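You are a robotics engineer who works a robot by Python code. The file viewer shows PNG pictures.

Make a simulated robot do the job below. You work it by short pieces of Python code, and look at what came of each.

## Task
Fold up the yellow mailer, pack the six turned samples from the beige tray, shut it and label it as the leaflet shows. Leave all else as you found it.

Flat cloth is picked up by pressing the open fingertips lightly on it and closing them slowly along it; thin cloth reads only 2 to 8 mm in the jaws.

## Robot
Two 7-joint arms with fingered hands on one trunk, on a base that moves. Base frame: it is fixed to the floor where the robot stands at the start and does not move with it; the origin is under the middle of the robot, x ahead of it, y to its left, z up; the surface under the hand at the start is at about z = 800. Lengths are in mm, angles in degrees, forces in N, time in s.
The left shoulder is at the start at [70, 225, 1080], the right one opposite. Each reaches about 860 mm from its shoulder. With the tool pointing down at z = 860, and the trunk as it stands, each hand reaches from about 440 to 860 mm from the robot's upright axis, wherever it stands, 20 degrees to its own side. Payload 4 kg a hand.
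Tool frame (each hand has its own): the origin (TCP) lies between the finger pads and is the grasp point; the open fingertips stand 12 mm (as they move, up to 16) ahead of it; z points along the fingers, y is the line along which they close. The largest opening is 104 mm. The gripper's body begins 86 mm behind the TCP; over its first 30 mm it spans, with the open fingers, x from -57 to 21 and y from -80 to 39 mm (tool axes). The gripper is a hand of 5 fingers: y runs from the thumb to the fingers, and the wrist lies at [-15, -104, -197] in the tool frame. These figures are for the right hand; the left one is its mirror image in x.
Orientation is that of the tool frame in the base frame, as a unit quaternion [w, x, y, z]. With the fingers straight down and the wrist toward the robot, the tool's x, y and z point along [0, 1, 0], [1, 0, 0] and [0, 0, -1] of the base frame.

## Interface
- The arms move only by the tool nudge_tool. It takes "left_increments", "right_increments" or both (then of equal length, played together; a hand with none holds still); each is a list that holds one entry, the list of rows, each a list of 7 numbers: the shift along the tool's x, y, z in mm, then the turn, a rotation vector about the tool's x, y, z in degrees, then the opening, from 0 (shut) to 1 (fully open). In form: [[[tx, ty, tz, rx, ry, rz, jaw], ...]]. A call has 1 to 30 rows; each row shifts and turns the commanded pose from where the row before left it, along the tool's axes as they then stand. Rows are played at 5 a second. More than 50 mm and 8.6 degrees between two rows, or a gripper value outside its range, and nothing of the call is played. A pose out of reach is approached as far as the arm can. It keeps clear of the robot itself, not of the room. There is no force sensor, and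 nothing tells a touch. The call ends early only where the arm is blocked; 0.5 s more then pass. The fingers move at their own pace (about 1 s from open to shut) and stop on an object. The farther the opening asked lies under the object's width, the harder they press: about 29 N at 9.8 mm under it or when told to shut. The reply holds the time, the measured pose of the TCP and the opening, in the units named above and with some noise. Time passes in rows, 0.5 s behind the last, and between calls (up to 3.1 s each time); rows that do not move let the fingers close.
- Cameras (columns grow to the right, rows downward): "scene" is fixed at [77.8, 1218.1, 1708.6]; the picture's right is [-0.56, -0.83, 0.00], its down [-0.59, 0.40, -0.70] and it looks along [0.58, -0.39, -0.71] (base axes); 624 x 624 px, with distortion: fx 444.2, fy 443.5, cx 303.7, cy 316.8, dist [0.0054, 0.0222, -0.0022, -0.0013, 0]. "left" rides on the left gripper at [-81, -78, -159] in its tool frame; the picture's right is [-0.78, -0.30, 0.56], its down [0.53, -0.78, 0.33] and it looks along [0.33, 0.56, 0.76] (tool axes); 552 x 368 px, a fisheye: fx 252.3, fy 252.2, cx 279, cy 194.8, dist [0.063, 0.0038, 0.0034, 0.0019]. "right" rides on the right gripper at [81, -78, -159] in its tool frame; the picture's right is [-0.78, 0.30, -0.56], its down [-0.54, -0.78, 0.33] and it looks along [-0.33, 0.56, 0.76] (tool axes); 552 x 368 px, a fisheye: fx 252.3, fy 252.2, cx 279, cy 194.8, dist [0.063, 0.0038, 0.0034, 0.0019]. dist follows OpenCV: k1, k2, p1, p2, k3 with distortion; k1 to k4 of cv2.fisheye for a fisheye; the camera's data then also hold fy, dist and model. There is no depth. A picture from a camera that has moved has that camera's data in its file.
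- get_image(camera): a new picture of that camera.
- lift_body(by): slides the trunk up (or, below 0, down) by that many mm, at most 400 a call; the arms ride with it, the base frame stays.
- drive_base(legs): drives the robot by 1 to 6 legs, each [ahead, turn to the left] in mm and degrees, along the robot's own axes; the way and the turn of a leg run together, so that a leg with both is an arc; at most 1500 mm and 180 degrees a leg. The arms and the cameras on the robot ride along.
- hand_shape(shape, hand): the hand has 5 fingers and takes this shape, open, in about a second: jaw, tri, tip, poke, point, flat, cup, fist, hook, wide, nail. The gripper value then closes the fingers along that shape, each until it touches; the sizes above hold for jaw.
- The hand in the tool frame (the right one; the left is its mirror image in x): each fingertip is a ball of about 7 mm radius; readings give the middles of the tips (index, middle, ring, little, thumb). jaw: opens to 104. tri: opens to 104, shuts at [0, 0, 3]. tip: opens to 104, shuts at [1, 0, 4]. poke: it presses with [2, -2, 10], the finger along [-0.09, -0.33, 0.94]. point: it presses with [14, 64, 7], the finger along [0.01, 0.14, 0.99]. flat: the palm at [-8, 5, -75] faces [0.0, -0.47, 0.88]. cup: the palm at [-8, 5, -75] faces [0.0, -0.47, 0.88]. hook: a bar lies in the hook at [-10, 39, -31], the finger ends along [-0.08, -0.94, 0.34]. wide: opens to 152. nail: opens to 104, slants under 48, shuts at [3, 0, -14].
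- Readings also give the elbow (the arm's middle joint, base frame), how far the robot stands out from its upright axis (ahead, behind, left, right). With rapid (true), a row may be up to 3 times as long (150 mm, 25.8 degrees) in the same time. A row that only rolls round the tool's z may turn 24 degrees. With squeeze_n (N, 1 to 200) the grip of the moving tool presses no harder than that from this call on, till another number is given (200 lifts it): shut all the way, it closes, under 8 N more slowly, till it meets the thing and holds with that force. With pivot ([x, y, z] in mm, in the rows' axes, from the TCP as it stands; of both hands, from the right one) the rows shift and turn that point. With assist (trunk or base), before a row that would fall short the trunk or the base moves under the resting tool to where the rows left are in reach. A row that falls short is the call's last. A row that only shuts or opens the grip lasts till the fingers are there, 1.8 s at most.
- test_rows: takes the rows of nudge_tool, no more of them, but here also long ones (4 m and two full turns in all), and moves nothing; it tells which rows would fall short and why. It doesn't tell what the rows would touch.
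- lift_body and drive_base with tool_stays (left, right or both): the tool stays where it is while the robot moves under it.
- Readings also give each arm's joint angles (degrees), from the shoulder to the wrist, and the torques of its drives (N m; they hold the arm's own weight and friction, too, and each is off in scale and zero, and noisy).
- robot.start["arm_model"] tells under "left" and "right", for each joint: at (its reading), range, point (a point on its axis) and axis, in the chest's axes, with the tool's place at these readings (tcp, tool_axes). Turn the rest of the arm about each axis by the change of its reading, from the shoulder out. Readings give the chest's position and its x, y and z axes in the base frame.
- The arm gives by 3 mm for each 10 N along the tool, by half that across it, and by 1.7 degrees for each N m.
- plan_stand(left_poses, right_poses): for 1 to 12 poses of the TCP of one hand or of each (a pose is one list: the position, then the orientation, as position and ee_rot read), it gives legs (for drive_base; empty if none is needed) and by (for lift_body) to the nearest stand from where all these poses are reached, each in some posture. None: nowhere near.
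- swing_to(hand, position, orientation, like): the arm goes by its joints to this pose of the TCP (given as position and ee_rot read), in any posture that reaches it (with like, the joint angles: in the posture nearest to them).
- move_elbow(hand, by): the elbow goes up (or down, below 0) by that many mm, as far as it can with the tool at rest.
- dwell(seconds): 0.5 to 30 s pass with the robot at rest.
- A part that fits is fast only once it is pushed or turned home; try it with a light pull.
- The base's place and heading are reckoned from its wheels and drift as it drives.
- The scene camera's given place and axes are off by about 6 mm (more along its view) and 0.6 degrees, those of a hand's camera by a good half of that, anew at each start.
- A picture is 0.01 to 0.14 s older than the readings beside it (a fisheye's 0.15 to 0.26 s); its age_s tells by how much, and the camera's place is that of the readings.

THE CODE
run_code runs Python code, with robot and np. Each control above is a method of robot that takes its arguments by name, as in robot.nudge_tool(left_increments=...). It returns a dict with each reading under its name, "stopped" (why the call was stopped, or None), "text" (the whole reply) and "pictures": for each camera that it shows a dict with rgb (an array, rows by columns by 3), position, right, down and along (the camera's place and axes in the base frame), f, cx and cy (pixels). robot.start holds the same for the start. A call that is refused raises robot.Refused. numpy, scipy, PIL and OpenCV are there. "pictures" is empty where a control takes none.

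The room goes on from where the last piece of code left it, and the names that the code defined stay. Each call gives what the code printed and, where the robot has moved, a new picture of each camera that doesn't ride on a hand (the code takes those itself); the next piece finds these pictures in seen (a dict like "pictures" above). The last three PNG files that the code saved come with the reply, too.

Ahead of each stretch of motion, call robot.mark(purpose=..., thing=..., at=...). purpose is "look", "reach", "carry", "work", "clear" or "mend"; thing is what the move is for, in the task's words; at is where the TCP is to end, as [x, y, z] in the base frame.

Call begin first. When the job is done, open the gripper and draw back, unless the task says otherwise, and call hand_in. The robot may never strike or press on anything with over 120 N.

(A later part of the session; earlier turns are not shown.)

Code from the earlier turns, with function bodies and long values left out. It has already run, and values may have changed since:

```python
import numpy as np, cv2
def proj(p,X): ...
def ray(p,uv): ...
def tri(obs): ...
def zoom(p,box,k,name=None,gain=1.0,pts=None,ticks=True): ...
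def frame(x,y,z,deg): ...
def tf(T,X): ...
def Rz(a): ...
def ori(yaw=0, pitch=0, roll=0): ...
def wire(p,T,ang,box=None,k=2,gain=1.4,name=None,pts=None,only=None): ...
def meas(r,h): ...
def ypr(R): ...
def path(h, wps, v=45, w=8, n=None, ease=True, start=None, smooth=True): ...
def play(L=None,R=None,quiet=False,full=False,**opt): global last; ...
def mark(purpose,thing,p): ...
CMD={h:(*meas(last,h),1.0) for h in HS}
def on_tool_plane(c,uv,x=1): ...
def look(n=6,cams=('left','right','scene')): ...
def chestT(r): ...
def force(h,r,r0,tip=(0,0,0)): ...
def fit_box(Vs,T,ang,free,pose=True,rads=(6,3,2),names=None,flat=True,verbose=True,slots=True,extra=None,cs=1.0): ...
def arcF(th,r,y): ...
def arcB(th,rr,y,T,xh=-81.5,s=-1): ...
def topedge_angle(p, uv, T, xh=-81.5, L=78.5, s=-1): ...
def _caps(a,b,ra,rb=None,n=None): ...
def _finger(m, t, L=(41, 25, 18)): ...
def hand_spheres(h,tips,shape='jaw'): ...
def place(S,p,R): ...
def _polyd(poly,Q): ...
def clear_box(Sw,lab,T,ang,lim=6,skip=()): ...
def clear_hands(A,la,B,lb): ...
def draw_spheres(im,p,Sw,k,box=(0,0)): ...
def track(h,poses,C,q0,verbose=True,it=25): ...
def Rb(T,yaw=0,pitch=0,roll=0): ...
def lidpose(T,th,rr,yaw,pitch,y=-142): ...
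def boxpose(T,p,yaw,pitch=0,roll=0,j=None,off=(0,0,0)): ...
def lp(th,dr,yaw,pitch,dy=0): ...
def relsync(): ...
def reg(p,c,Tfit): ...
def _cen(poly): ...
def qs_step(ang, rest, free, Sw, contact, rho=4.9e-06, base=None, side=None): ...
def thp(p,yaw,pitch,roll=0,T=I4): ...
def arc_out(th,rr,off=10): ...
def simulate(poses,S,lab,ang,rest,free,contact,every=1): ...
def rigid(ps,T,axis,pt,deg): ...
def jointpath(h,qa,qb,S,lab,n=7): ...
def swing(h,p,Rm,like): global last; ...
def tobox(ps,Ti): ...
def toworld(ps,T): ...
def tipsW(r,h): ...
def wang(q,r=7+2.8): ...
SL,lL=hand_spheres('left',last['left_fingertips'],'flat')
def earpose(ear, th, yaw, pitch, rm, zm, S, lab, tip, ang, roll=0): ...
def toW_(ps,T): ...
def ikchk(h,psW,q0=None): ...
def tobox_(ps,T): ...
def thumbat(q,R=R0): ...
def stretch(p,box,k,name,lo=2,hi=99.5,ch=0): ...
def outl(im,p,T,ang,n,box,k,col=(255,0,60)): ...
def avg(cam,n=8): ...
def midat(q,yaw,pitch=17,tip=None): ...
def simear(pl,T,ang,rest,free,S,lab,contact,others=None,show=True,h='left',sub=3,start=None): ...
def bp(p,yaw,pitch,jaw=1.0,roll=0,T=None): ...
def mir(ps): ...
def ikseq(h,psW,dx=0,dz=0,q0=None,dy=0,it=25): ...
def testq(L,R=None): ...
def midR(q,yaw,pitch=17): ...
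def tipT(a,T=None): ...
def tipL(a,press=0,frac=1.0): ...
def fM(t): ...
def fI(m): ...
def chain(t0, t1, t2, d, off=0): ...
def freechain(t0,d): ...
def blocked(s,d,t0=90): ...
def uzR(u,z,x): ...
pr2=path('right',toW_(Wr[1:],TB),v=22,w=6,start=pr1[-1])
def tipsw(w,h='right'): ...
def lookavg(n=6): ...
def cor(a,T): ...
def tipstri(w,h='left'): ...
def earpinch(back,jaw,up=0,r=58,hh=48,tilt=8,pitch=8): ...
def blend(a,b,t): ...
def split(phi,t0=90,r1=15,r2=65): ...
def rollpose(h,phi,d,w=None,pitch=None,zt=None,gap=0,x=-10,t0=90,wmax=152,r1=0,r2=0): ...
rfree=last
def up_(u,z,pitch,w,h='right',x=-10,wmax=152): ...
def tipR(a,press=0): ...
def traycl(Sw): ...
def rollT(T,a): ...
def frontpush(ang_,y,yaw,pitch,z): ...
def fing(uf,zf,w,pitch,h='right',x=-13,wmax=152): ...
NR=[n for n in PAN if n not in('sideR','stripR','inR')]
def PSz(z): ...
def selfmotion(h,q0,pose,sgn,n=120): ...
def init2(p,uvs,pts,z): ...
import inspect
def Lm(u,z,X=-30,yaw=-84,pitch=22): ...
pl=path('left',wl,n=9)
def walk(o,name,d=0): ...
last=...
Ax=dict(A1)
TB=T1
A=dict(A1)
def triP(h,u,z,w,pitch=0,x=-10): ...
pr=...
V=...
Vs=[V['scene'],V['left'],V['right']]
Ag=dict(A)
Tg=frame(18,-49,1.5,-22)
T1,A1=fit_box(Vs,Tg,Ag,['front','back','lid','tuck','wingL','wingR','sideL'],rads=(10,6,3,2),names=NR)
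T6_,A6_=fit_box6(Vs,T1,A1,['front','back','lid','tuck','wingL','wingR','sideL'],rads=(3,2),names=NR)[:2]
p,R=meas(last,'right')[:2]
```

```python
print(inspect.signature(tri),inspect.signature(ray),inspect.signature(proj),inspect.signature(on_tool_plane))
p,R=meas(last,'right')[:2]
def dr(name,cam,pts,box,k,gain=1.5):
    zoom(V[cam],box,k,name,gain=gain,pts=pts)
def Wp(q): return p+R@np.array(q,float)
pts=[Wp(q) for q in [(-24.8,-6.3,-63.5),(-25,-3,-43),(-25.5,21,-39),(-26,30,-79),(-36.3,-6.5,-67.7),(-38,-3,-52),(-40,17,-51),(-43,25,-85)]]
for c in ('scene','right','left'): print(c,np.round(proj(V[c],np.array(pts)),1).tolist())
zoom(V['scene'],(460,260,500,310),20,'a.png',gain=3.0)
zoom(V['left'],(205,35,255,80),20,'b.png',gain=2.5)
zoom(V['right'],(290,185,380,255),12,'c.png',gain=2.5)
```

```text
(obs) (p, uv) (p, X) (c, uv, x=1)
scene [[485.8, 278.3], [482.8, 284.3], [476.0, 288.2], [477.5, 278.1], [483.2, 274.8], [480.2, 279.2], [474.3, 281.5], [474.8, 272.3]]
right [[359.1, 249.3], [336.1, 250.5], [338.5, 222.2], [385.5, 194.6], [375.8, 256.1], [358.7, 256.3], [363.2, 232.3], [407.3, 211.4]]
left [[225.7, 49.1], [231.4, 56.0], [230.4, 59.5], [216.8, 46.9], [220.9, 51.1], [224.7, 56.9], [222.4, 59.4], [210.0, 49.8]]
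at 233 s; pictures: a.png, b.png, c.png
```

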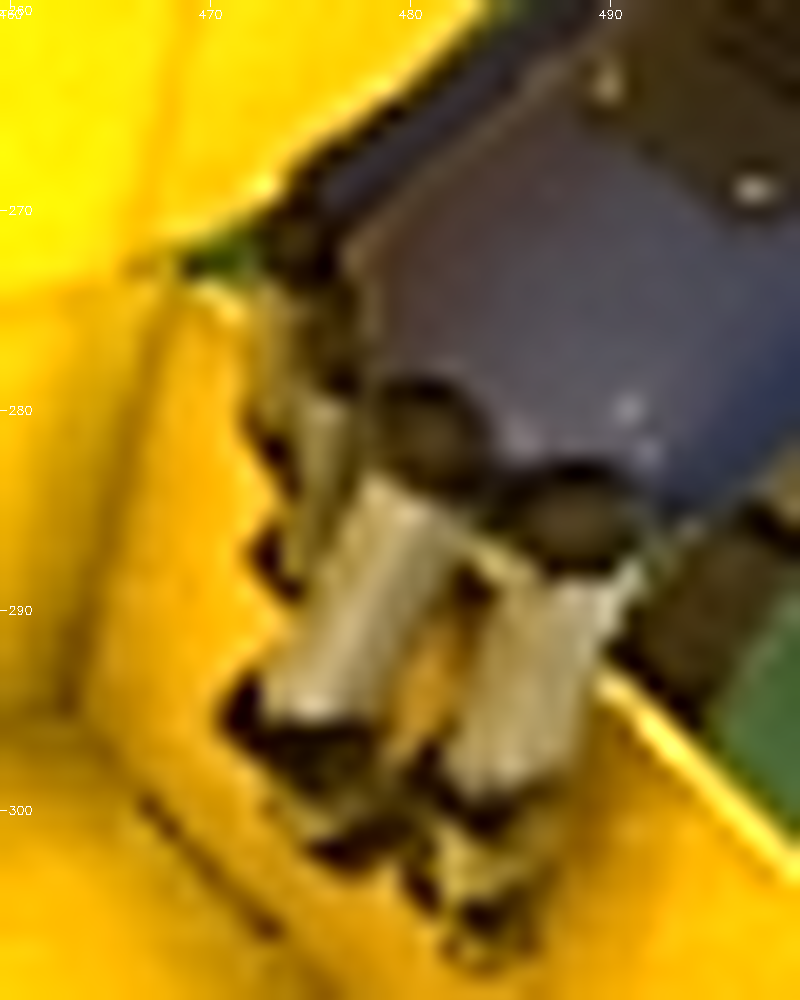

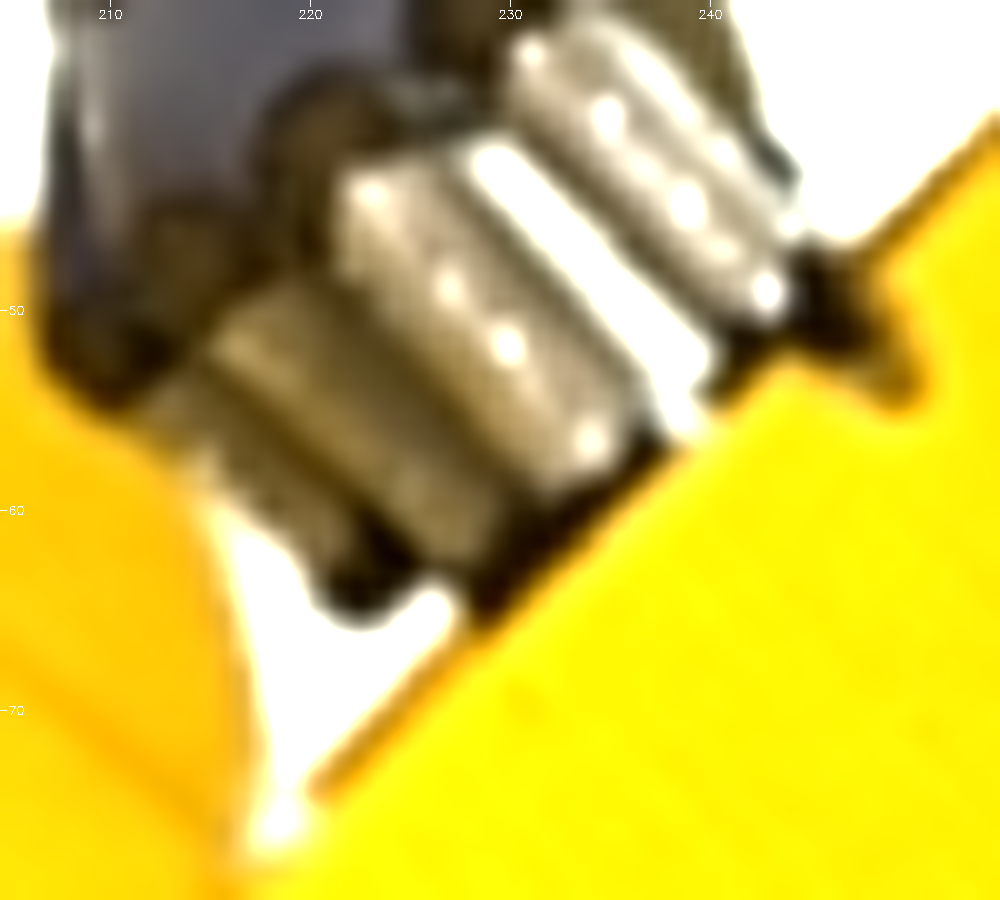

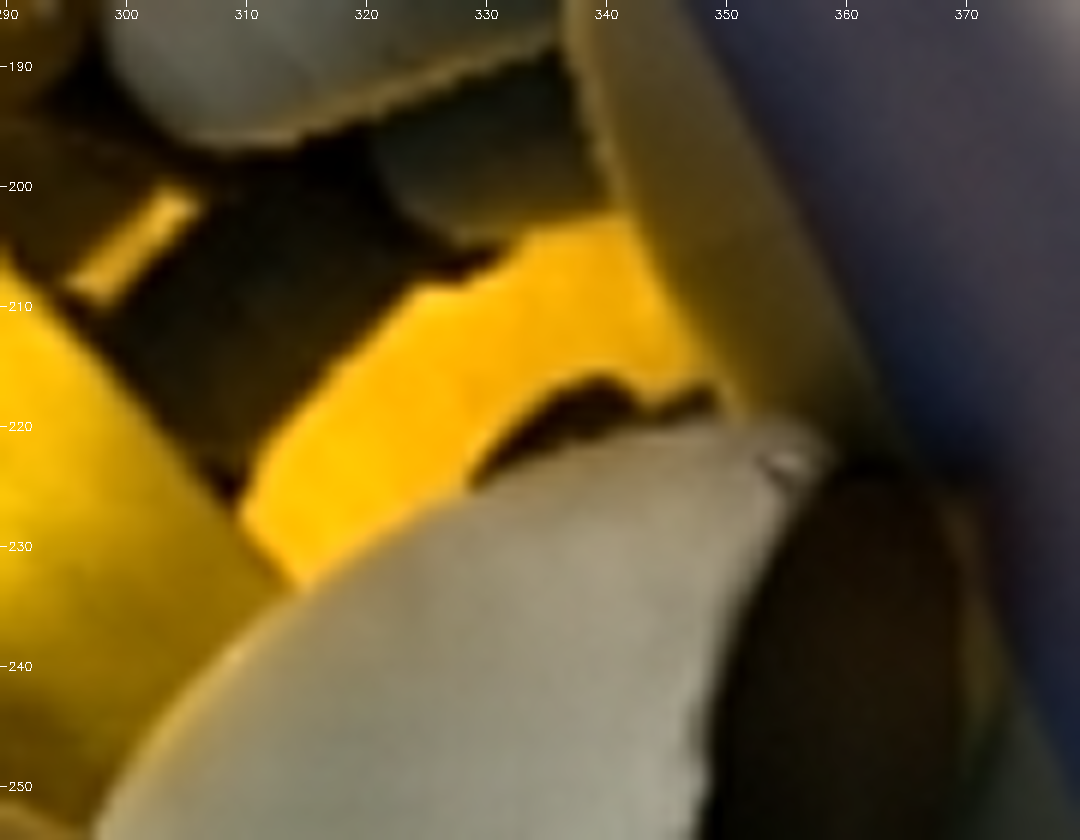

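```python
p0,R0_,j0=CMD['right']
pr=[(p0+np.array([0,0,-dz]),ori(82.7,-dz*0.1),0.0) for dz in (0,4,9,14,19,23)]
if testq(None,pr):
    mark('work','right inner wall of the yellow mailer',pr[-1][0])
    r=play(None,pr,squeeze_n=9)
    print(r['right_fingertips'],force('right',r,rfree))
    V=look(6)
    zoom(V['scene'],(430,240,540,350),9,'a.png',gain=1.8)
    zoom(V['right'],(170,100,460,368),4,'b.png',gain=1.6)
    zoom(V['left'],(205,20,285,95),12,'c.png',gain=1.0)
```

```text
OK
t=234.7 stopped=None
 l p=[-22.6 314.3 -18. ] dev=[-0.8  1.   1.5] ypr=[-90.3  22.    0. ] dang=0.1 w=0.1 el=[-316.  488.  153.] q=[ 23.  56. -24.  78. 118. -85. -91.]
 r p=[ -37.2 -160.7   40.6] dev=[ 0.7  0.6 12.1] ypr=[82.7 -2.  -1.1] dang=1.1 w=13.3 el=[-255. -463.  159.] q=[ 42.  47. -44. 111.  83. -78. -36.]
[[9.4, 10.4, 2.8], [-8.4, 8.6, 1.1], [-25.6, -4.3, -68.0], [-37.3, -5.0, -71.5], [-0.2, -12.1, 2.0]] [-1.3 -2.5 21.3]
at 235 s; pictures: scene, a.png, b.png, c.png
```

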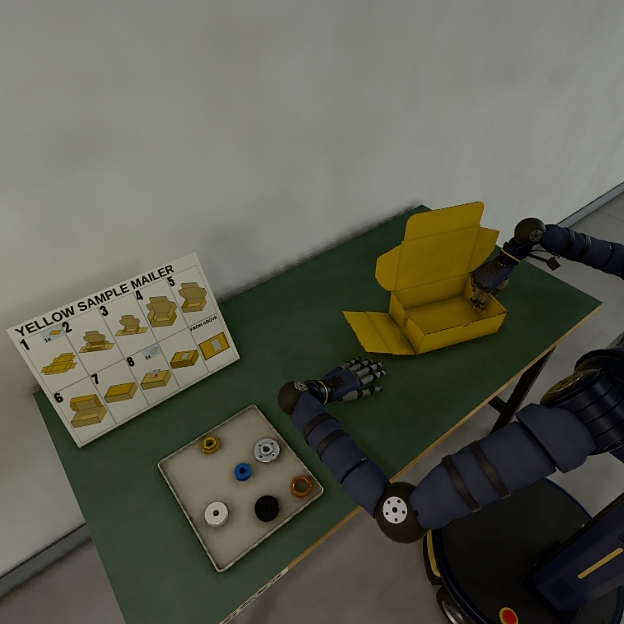

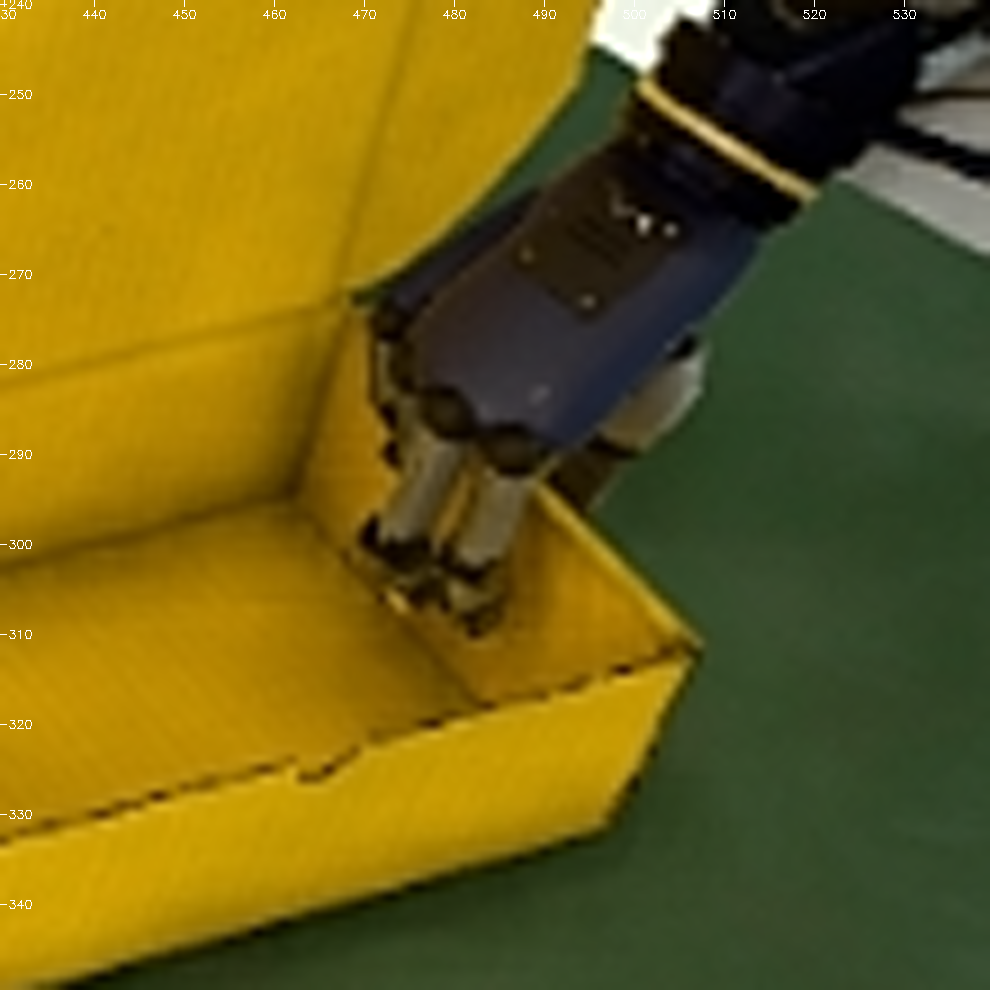

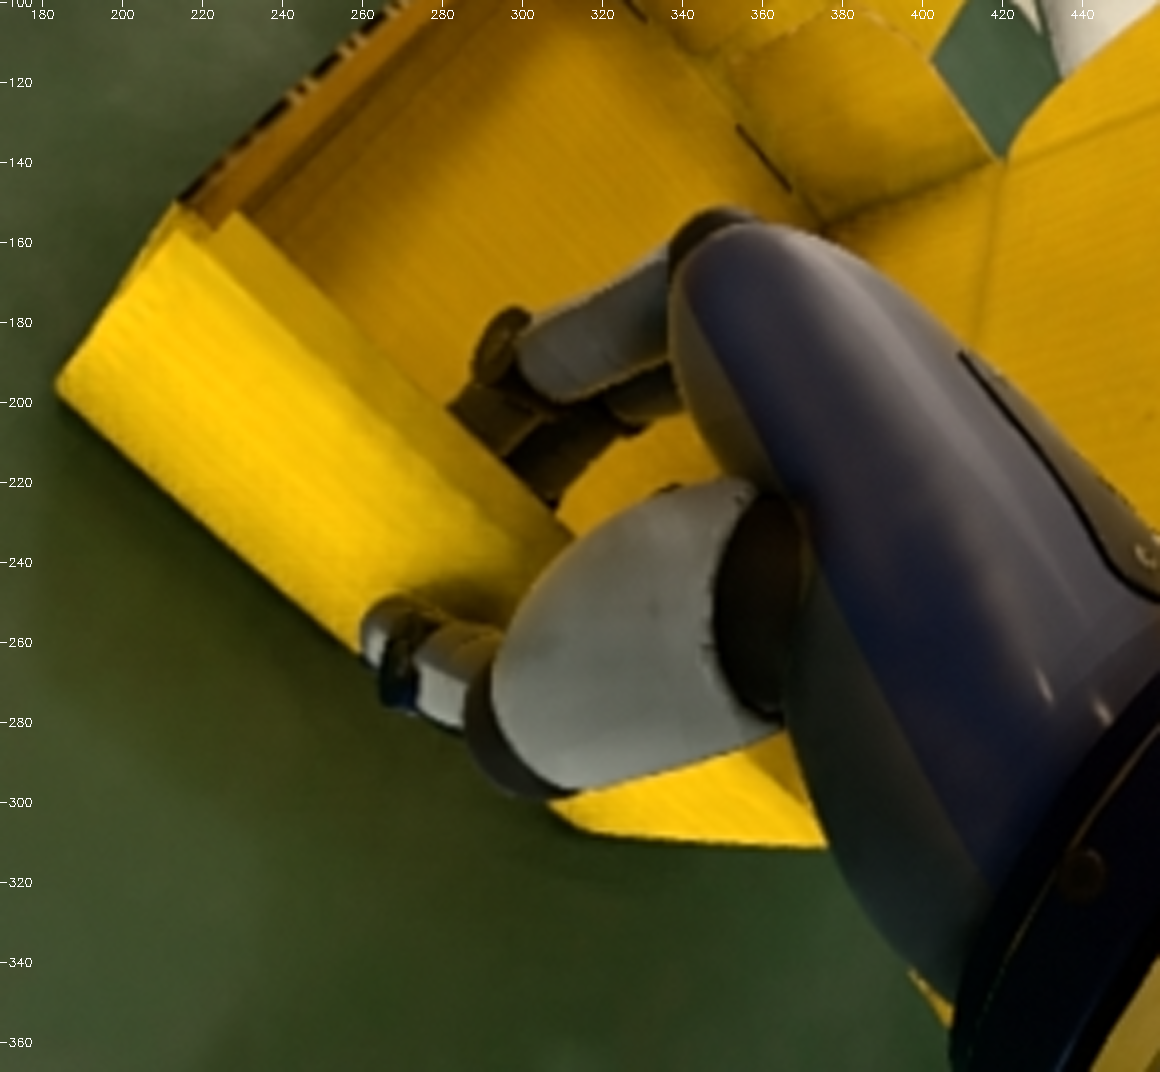

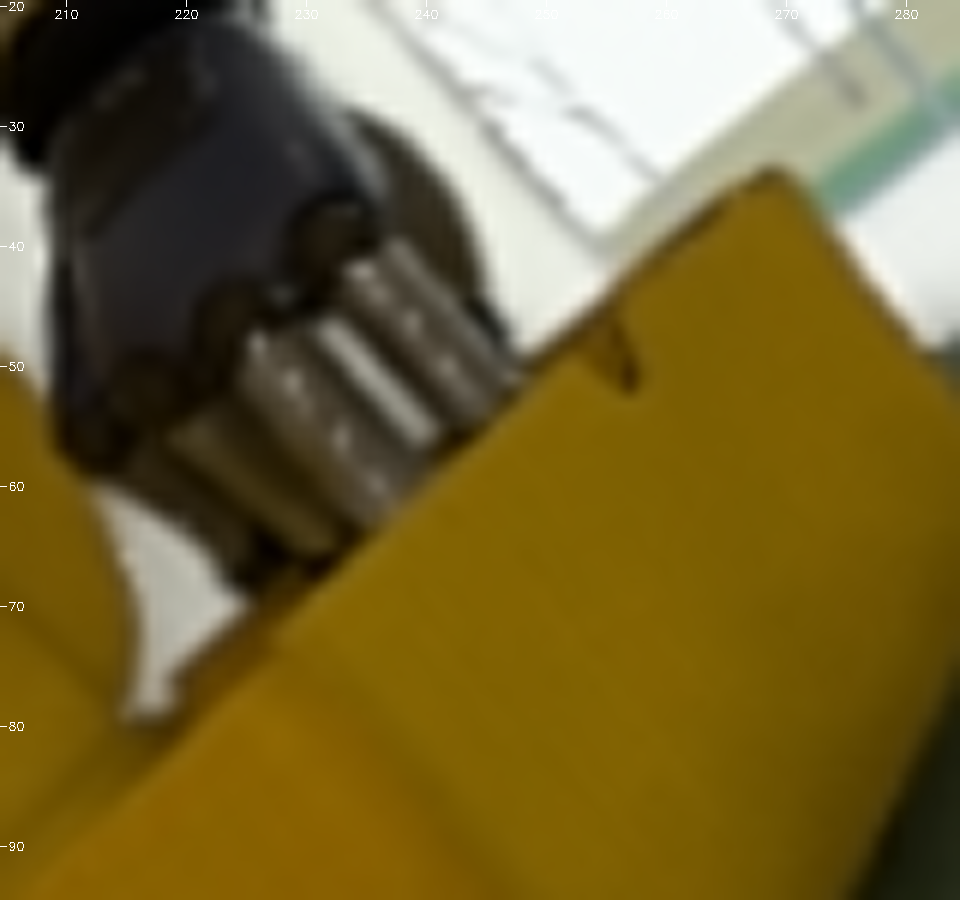

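```python
p1,R1_,j1=CMD['right']
pr=[(p1+np.array([0,0,-dz]),ori(82.7,-2.3-dz*0.05,dz*0.08),j) for dz,j in ((5,0),(10,0),(13,0),(13,0.25),(13,0.32))]
if testq(None,pr):
    r=play(None,pr)
    print(r['right_fingertips'],force('right',r,rfree))
    V=look(6); Vs=[V['scene'],V['left'],V['right']]
    Ag=dict(A); Ag.update(sideR=90,stripR=90,inR=90)
    T1,A1=fit_box(Vs,frame(13,-45,1.5,-20),Ag,['front','back','lid','tuck','wingL','wingR','sideL'],rads=(8,4,2),names=NR)
    zoom(V['scene'],(430,240,540,350),9,'a.png',gain=1.8)
    wire(V['right'],T1,A1,(170,100,460,368),4,name='b.png',only=['sideR','stripR','front','back'],gain=1.3)
    zoom(V['left'],(205,20,285,95),12,'c.png',gain=1.0)
```

```text
OK
t=237.3 stopped=None
 l p=[-19.7 312.3 -17.5] dev=[ 2.1 -0.9  2. ] ypr=[-90.2  22.   -0.1] dang=0.2 w=0.1 el=[-313.  488.  154.] q=[ 23.  56. -24.  78. 118. -85. -91.]
 r p=[ -38.5 -161.9   16.4] dev=[-0.6 -0.6  0.9] ypr=[82.9 -2.8  1.1] dang=0.2 w=33.8 el=[-259. -461.  150.] q=[ 41.  46. -45. 109.  83. -77. -37.]
[[9.3, 24.6, 4.1], [-8.8, 23.1, 4.5], [-24.6, -7.2, -56.4], [-36.7, -7.8, -62.2], [-0.2, -25.1, 3.0]] [-1.8 -1.4  3.4]
([26.6, -67.3, 1.5], [-27.84, 0.0, 0.0]) {'front': 82.9, 'back': 86.5, 'lid': -0.3, 'wingL': 4.0, 'ebL': 90.0, 'efL': 92.0, 'wingR': 1.8, 'ebR': 92.0, 'efR': 93.0, 'sideR': 90.0, 'stripR': 90.0, 'inR': 90.0, 'sideL': 22.7, 'stripL': 0.0, 'inL': 0.0, 'tuck': 1.5} [134, 102, 61] 0.14 [[-0.0, -0.1, -0.1], [-1.8, 0.1, -1.4], [-1.7, 0.6, -0.1]]
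at 237 s; pictures: scene, a.png, b.png, c.png
```

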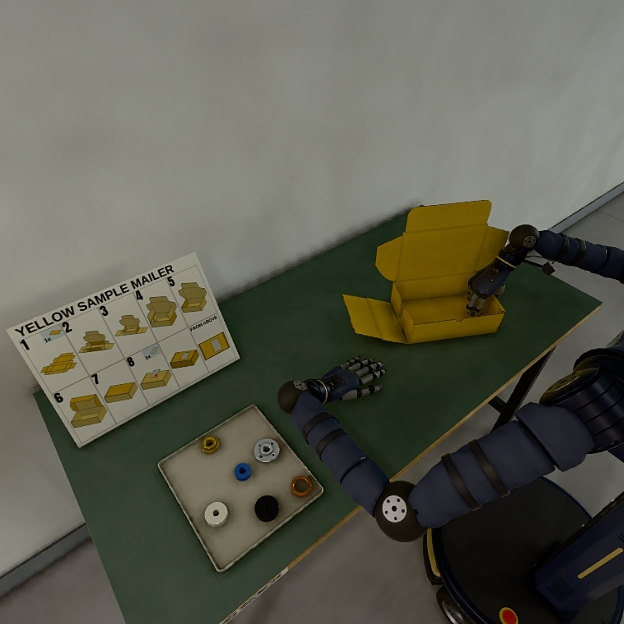

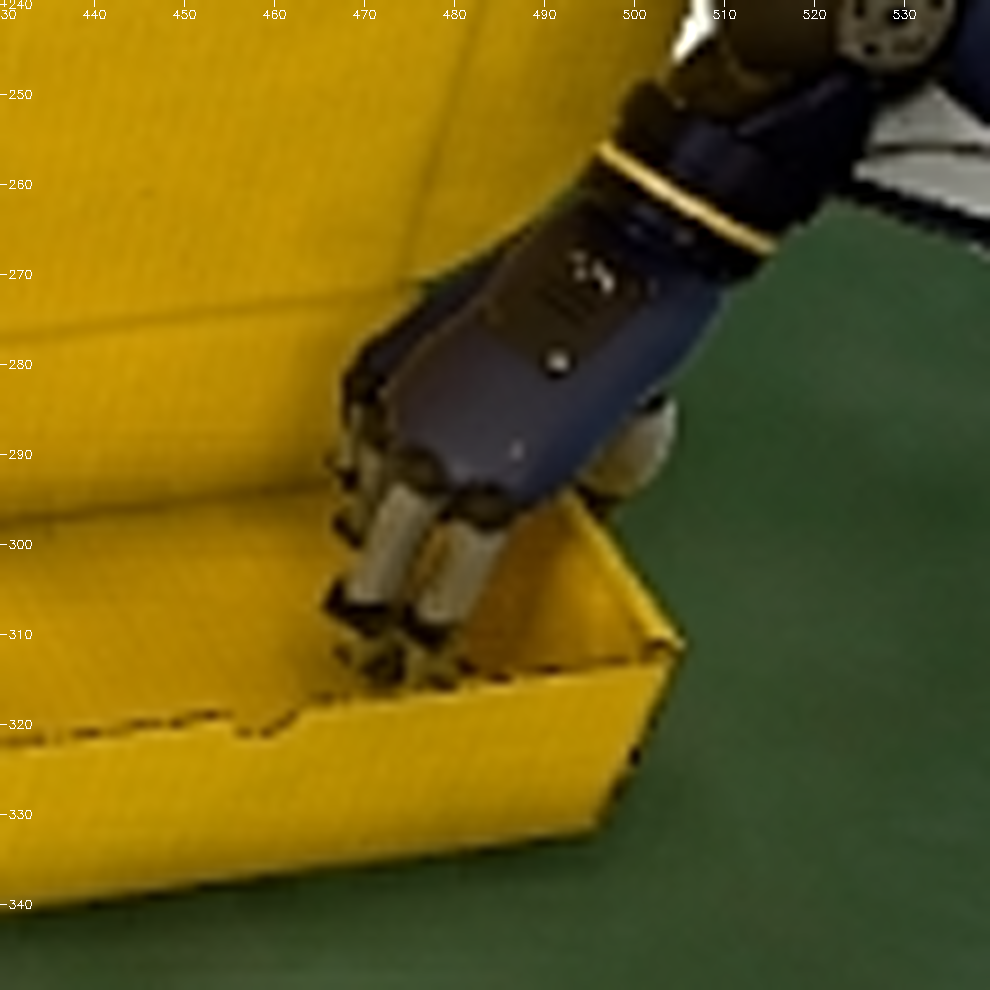

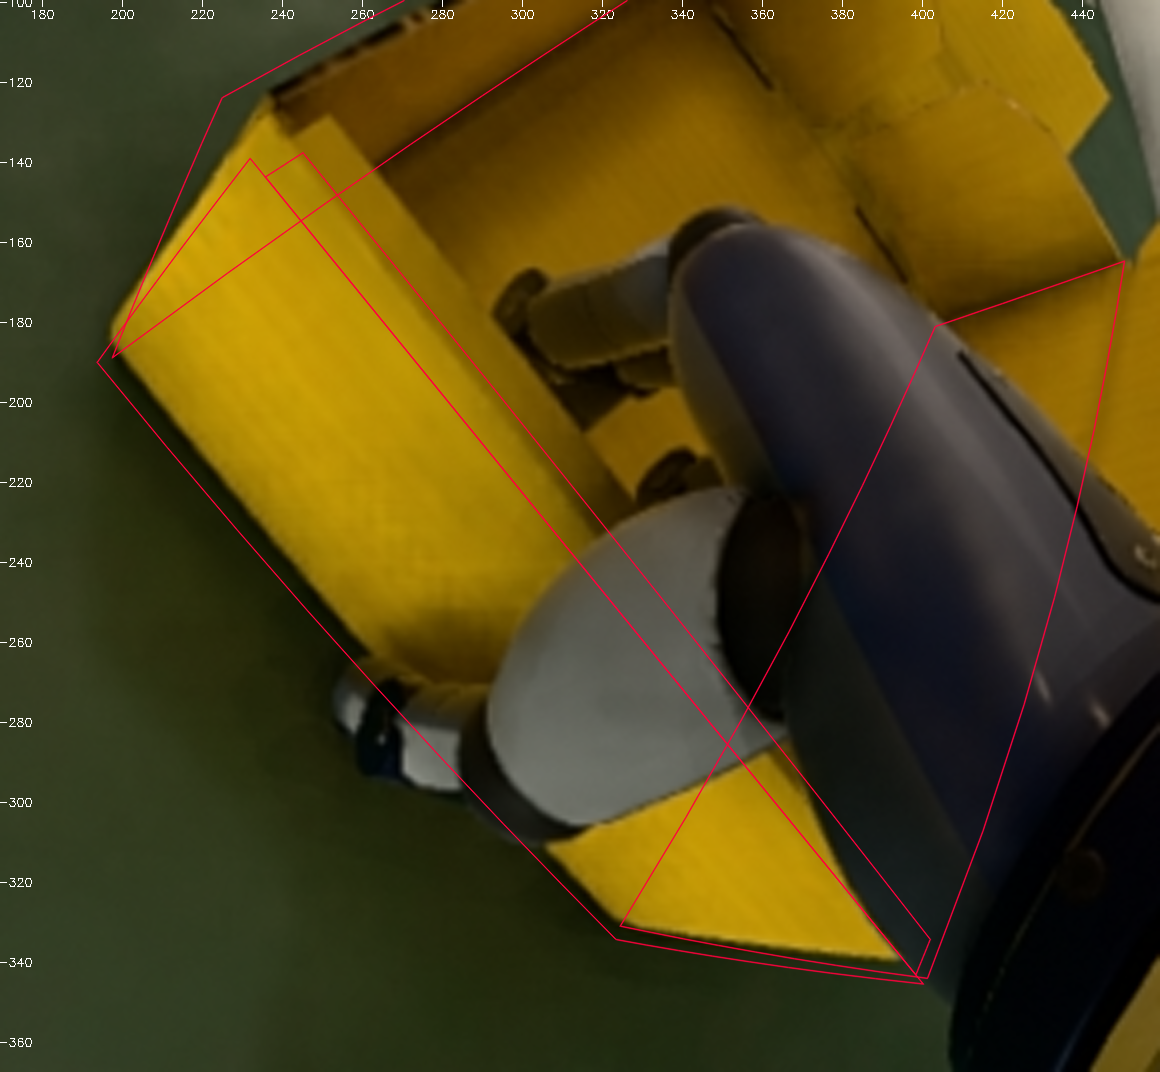

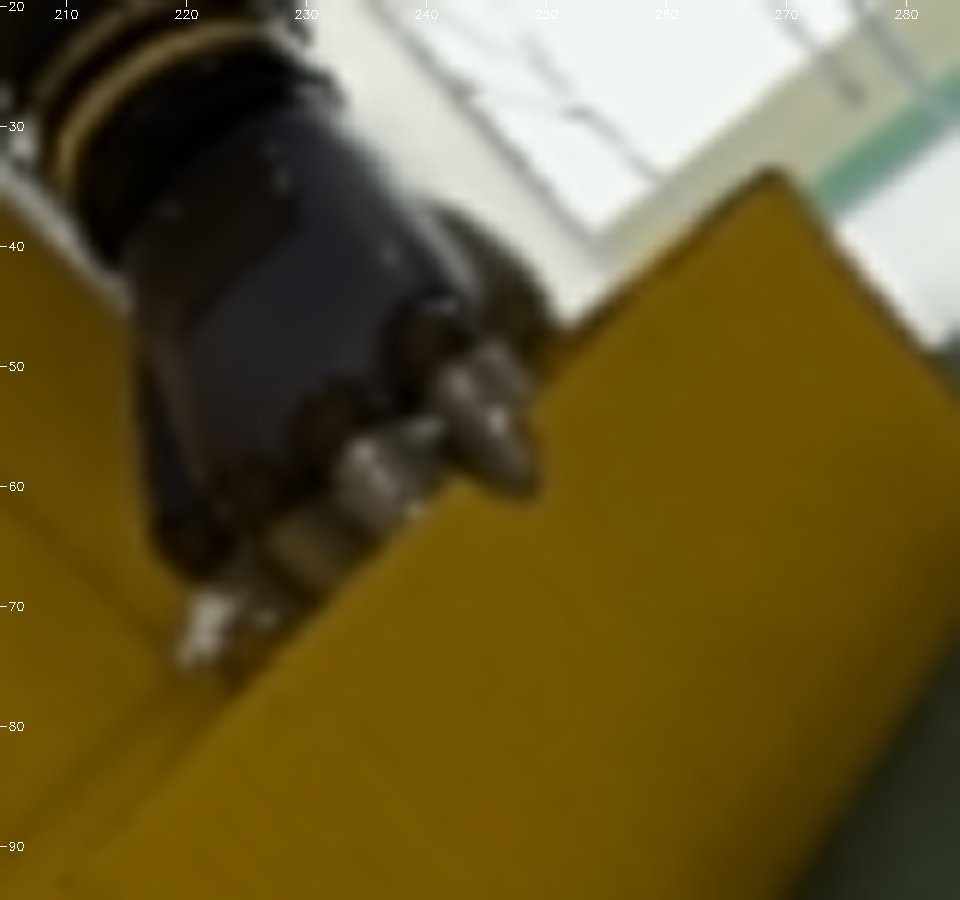

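```python
TB=T1; A=dict(A1); A.update(front=86,back=85.5)
p1,R1_,j1=CMD['right']
ey=TB[:3,1]
pr=[(p1+ey*du+np.array([0,0,dz]),ori(yw,pt),w/104) for du,dz,yw,pt,w in ((2,2,82.7,-3,52),(4,12,82.7,-2.5,66),(5,32,82.7,-2,70),(6,56,81,-1,70),(8,74,78,0,68),(14,84,75,0,66))]
if testq(None,pr):
    mark('clear','right double wall of the yellow mailer',pr[-1][0])
    r=play(None,pr,squeeze_n=200)
    V=look(6); Vs=[V['scene'],V['left'],V['right']]
    T1,A1=fit_box(Vs,TB,A,['front','back','lid','tuck','wingL','wingR','sideL'],rads=(8,4,2),names=NR)
    zoom(V['scene'],(430,240,540,350),9,'a.png',gain=1.8)
    zoom(V['right'],(130,100,420,368),4,'b.png',gain=1.5)
    zoom(V['left'],(205,20,285,95),12,'c.png',gain=1.0)
```

```text
OK
t=238.9 stopped=None
 l p=[-19.5 312.7 -17.9] dev=[ 2.3 -0.5  1.6] ypr=[-90.2  22.   -0.1] dang=0.2 w=0.1 el=[-313.  488.  154.] q=[ 23.  56. -24.  78. 118. -85. -91.]
 r p=[ -31.8 -147.8   99.5] dev=[-0.4  1.   0. ] ypr=[75.   0.2  0. ] dang=0.2 w=66.2 el=[-241. -459.  175.] q=[ 47.  46. -40. 115.  84. -80. -22.]
([25.6, -65.7, 1.5], [-28.31, 0.0, 0.0]) {'front': 86.2, 'back': 86.4, 'lid': -0.1, 'wingL': 2.8, 'ebL': 90.0, 'efL': 92.0, 'wingR': -0.3, 'ebR': 92.0, 'efR': 93.0, 'sideR': 90.0, 'stripR': 90.0, 'inR': 90.0, 'sideL': 22.9, 'stripL': 0.0, 'inL': 0.0, 'tuck': 0.2} [115, 87, 102] 0.2 [[-0.0, -0.1, -0.0], [-0.8, 1.3, -2.1], [-2.3, 1.6, -2.1]]
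at 239 s; pictures: scene, a.png, b.png, c.png
```

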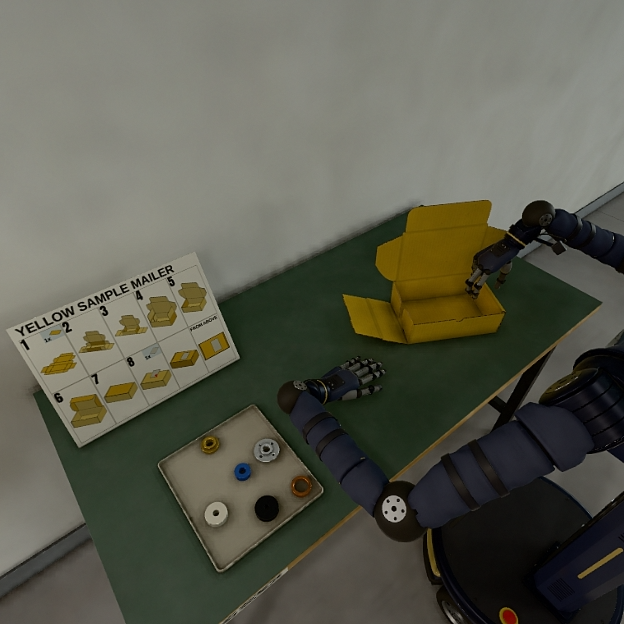

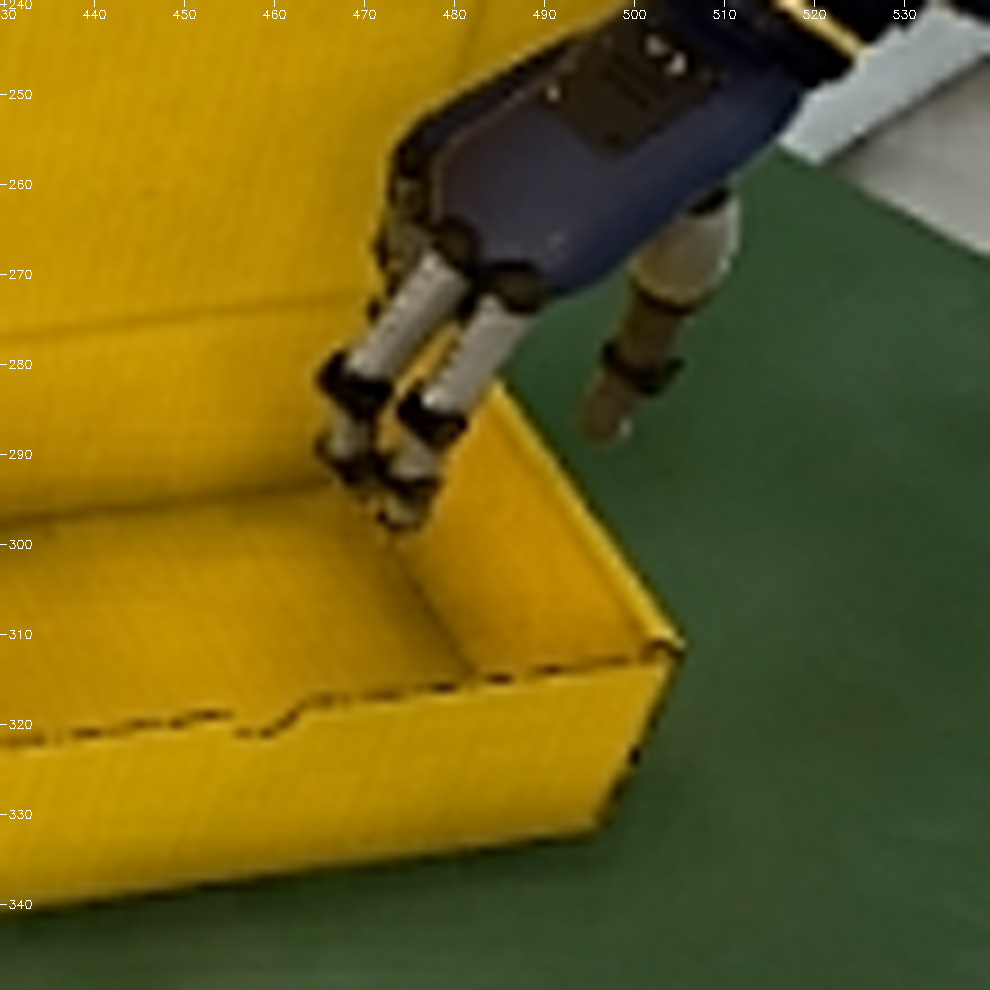

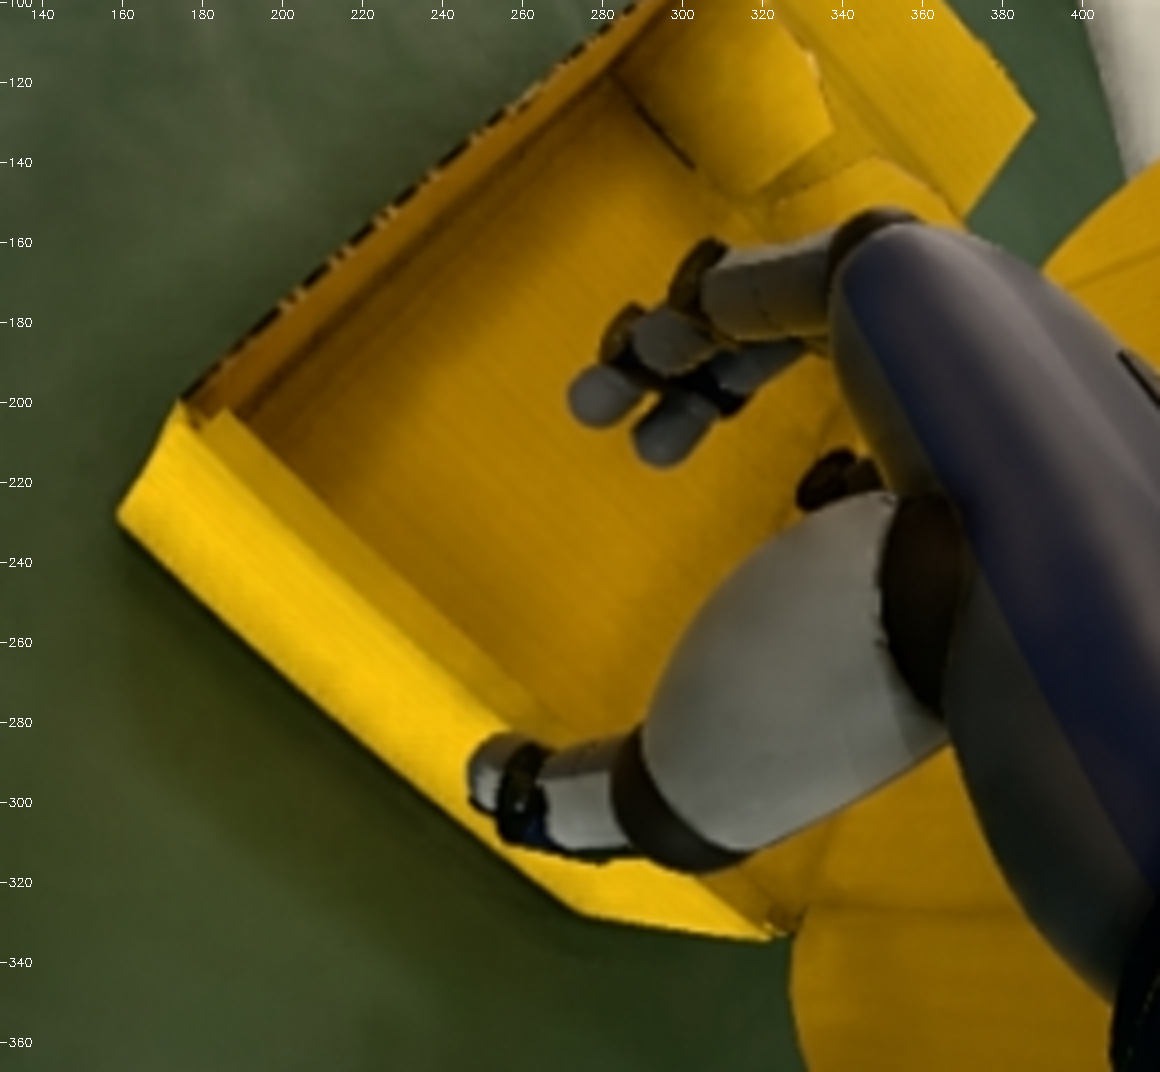

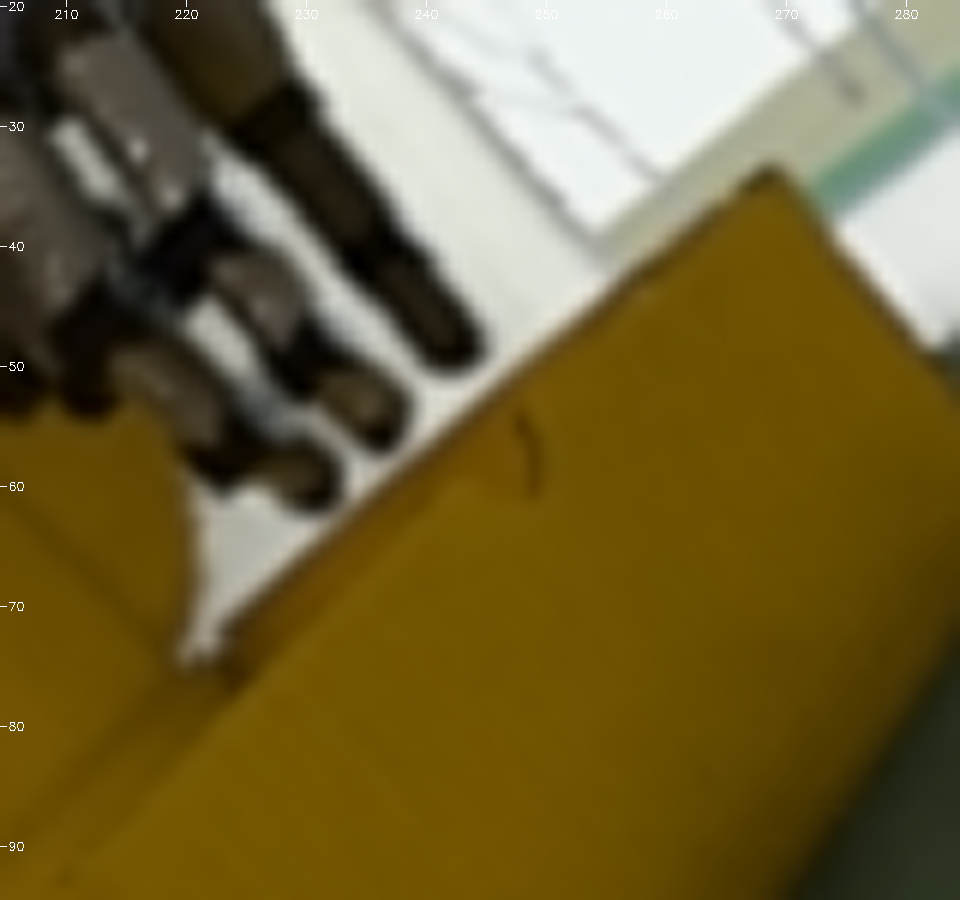

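```python
TB=T1; A=dict(A1); A.update(sideR=90,stripR=90,inR=90)
St,lt=hand_spheres('right',np.array(last['right_fingertips']),'tri')
jw=66/104
wr=[bp([-12,-72,101],96,0,jw),bp([-12,-48,80],92,-1,jw),bp([-12,-41,35],90,-2,jw),bp([-12,-40,8],90,-2,jw)]
pr=path('right',wr,n=8)
for p,R,j in pr: print(np.round(p),clear_box(place(St,p,R),lt,TB,A,lim=10))
# turn about the fingertips
pb=tobox_([pr[-1]],TB)[0]
T_end=frame(-22,-37,1.5,1)
n2=9; pr2=[]; Ts_=[]
pe=tf(T_end,pb[0]); ps_=tf(TB,pb[0])
for i in range(n2):
    t=(i+1)/n2; t=t*t*(3-2*t); yw=-28.3+(1+28.3)*t
    c_=ps_+(pe-ps_)*t; Rb_=Rz(yw); o_=c_-Rb_@pb[0]
    Tq=frame(o_[0],o_[1],1.5,yw); Ts_.append(Tq); pr2.append(toW_([pb],Tq)[0])
pL_=toW_([Lm(-128,29,X=-28,yaw=-86)],T_end)[0]
print(pL_[0],ypr(pL_[1]),CMD['left'][0])
pl=path('left',[pL_],n=8)
for Tq in Ts_[4:]: print(clear_box(place(SL,*pL_[:2]),lL,Tq,A,lim=15))
print(testq(pl+[pl[-1]]*n2,pr+pr2), ikseq('right',pr+pr2)[0])
```

```text
[ -29. -144.  101.] {'thumb-stripR': 9}
[ -24. -133.  102.] {'thumb-stripR': 10}
[ -16. -117.  100.] {}
[  -8. -102.   82.] {}
[ -5. -98.  60.] {}
[ -4. -96.  35.] {}
[ -4. -95.  18.] {'thumb-base': 7, 'middle-base': 3, 'index-base': 4, 'thumb-table': 10, 'middle-table': 6, 'index-table': 6}
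[ -4. -95.  10.] {'thumb-base': -1, 'middle-base': -5, 'index-base': -4, 'thumb-table': 2, 'middle-table': -3, 'index-table': -2}
Traceback (most recent call last):
  File "code158", line 8, in <module>
    pb=tobox_([pr[-1]],TB)[0]
       ~~~~~~^^^^^^^^^^^^^
  File "code71", line 2, in tobox_
    I=np.linalg.inv(T); return (tf(I,ps[0]),I[:3,:3]@ps[1],ps[2])
                                ~~^^^^^^^^^
ValueError: setting an array element with a sequence. The requested array has an inhomogeneous shape after 1 dimensions. The detected shape was (3,) + inhomogeneous part.
at 239 s; pictures: none, as the robot has not moved
```

```python
wr=[bp([-12,-72,102],96,0,jw),bp([-12,-48,80],92,0,jw),bp([-12,-41,35],90,0.3,jw),bp([-12,-40,7],90,0.3,jw)]
pr=path('right',wr,n=8)
print(clear_box(place(St,*pr[-1][:2]),lt,TB,A,lim=10))
pb=tobox_(pr[-1],TB)
T_end=frame(-22,-37,1.5,1)
n2=9; pr2=[]; Ts_=[]
pe=tf(T_end,pb[0]); ps_=tf(TB,pb[0]); y0_=np.degrees(np.arctan2(TB[1,0],TB[0,0]))
for i in range(n2):
    t=(i+1)/n2; t=t*t*(3-2*t); yw=y0_+(3-y0_)*t
    c_=ps_+(pe+np.array([-3,2,0])-ps_)*t; Rb_=Rz(yw); o_=c_-Rb_@pb[0]
    Tq=frame(o_[0],o_[1],1.5,yw); Ts_.append(Tq); pr2.append(toW_([pb],Tq)[0])
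pL_=toW_([Lm(-130,29,X=-28,yaw=-86)],T_end)[0]
print(pL_[0],ypr(pL_[1]),CMD['left'][0])
pl=path('left',[pL_],n=8)
for Tq in Ts_[4:]: print(clear_box(place(SL,*pL_[:2]),lL,Tq,A,lim=15))
print(testq(pl+[pl[-1]]*n2,pr+pr2), ikseq('right',pr+pr2)[0])
```

```text
{'thumb-base': -4, 'middle-base': -5, 'index-base': -4, 'thumb-table': -1, 'middle-table': -2, 'index-table': -1}
[-74.  311.4 -27.5] [-85.  22.   0.] [-21.8 313.2 -19.5]
{}
{'middle-inL': 14}
{'middle-inL': 14}
{'middle-inL': 14}
{'little-inL': 12, 'middle-inL': 14}
OK
True [109  63  80  29  76  40 132]
at 239 s; pictures: scene
```

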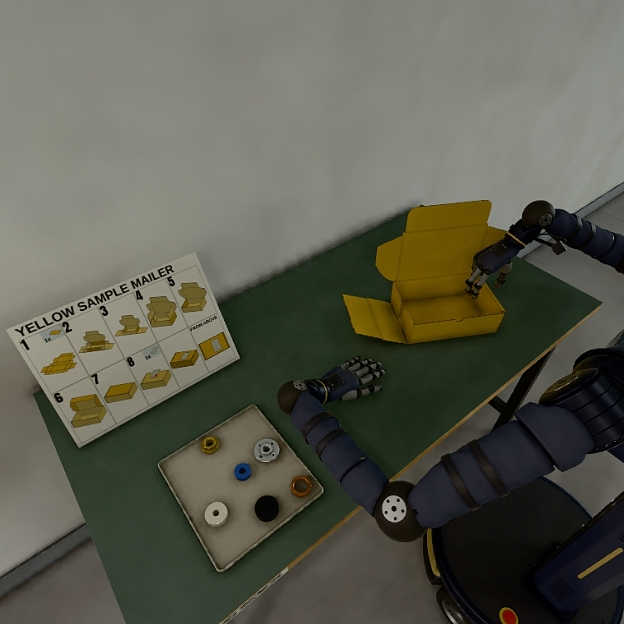

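```python
mark('mend','yellow mailer turned square again',pr2[-1][0])
r=play(pl+[pl[-1]]*n2,pr+pr2)
print(force('right',r,rfree))
V=look(6); Vs=[V['scene'],V['left'],V['right']]
wire(V['scene'],T_end,A,(330,190,530,390),5,name='a.png')
wire(V['right'],T_end,A,None,2,name='b.png')
```

```text
t=243.5 stopped=None
 l p=[-75.8 312.  -26.3] dev=[-1.8  0.6  1.2] ypr=[-84.9  21.7   0.1] dang=0.3 w=0.1 el=[-377.  515.  174.] q=[  4.  64. -16.  92. 123. -73. -90.]
 r p=[-35.8 -75.8  14.6] dev=[ 0.5 -0.6  6.1] ypr=[93.   0.2 -0.1] dang=0.2 w=62.4 el=[-215. -408.  141.] q=[ 46.  35. -52. 104.  81. -77. -40.]
[ 0.6 -5.  12.7]
at 244 s; pictures: scene, a.png, b.png
```

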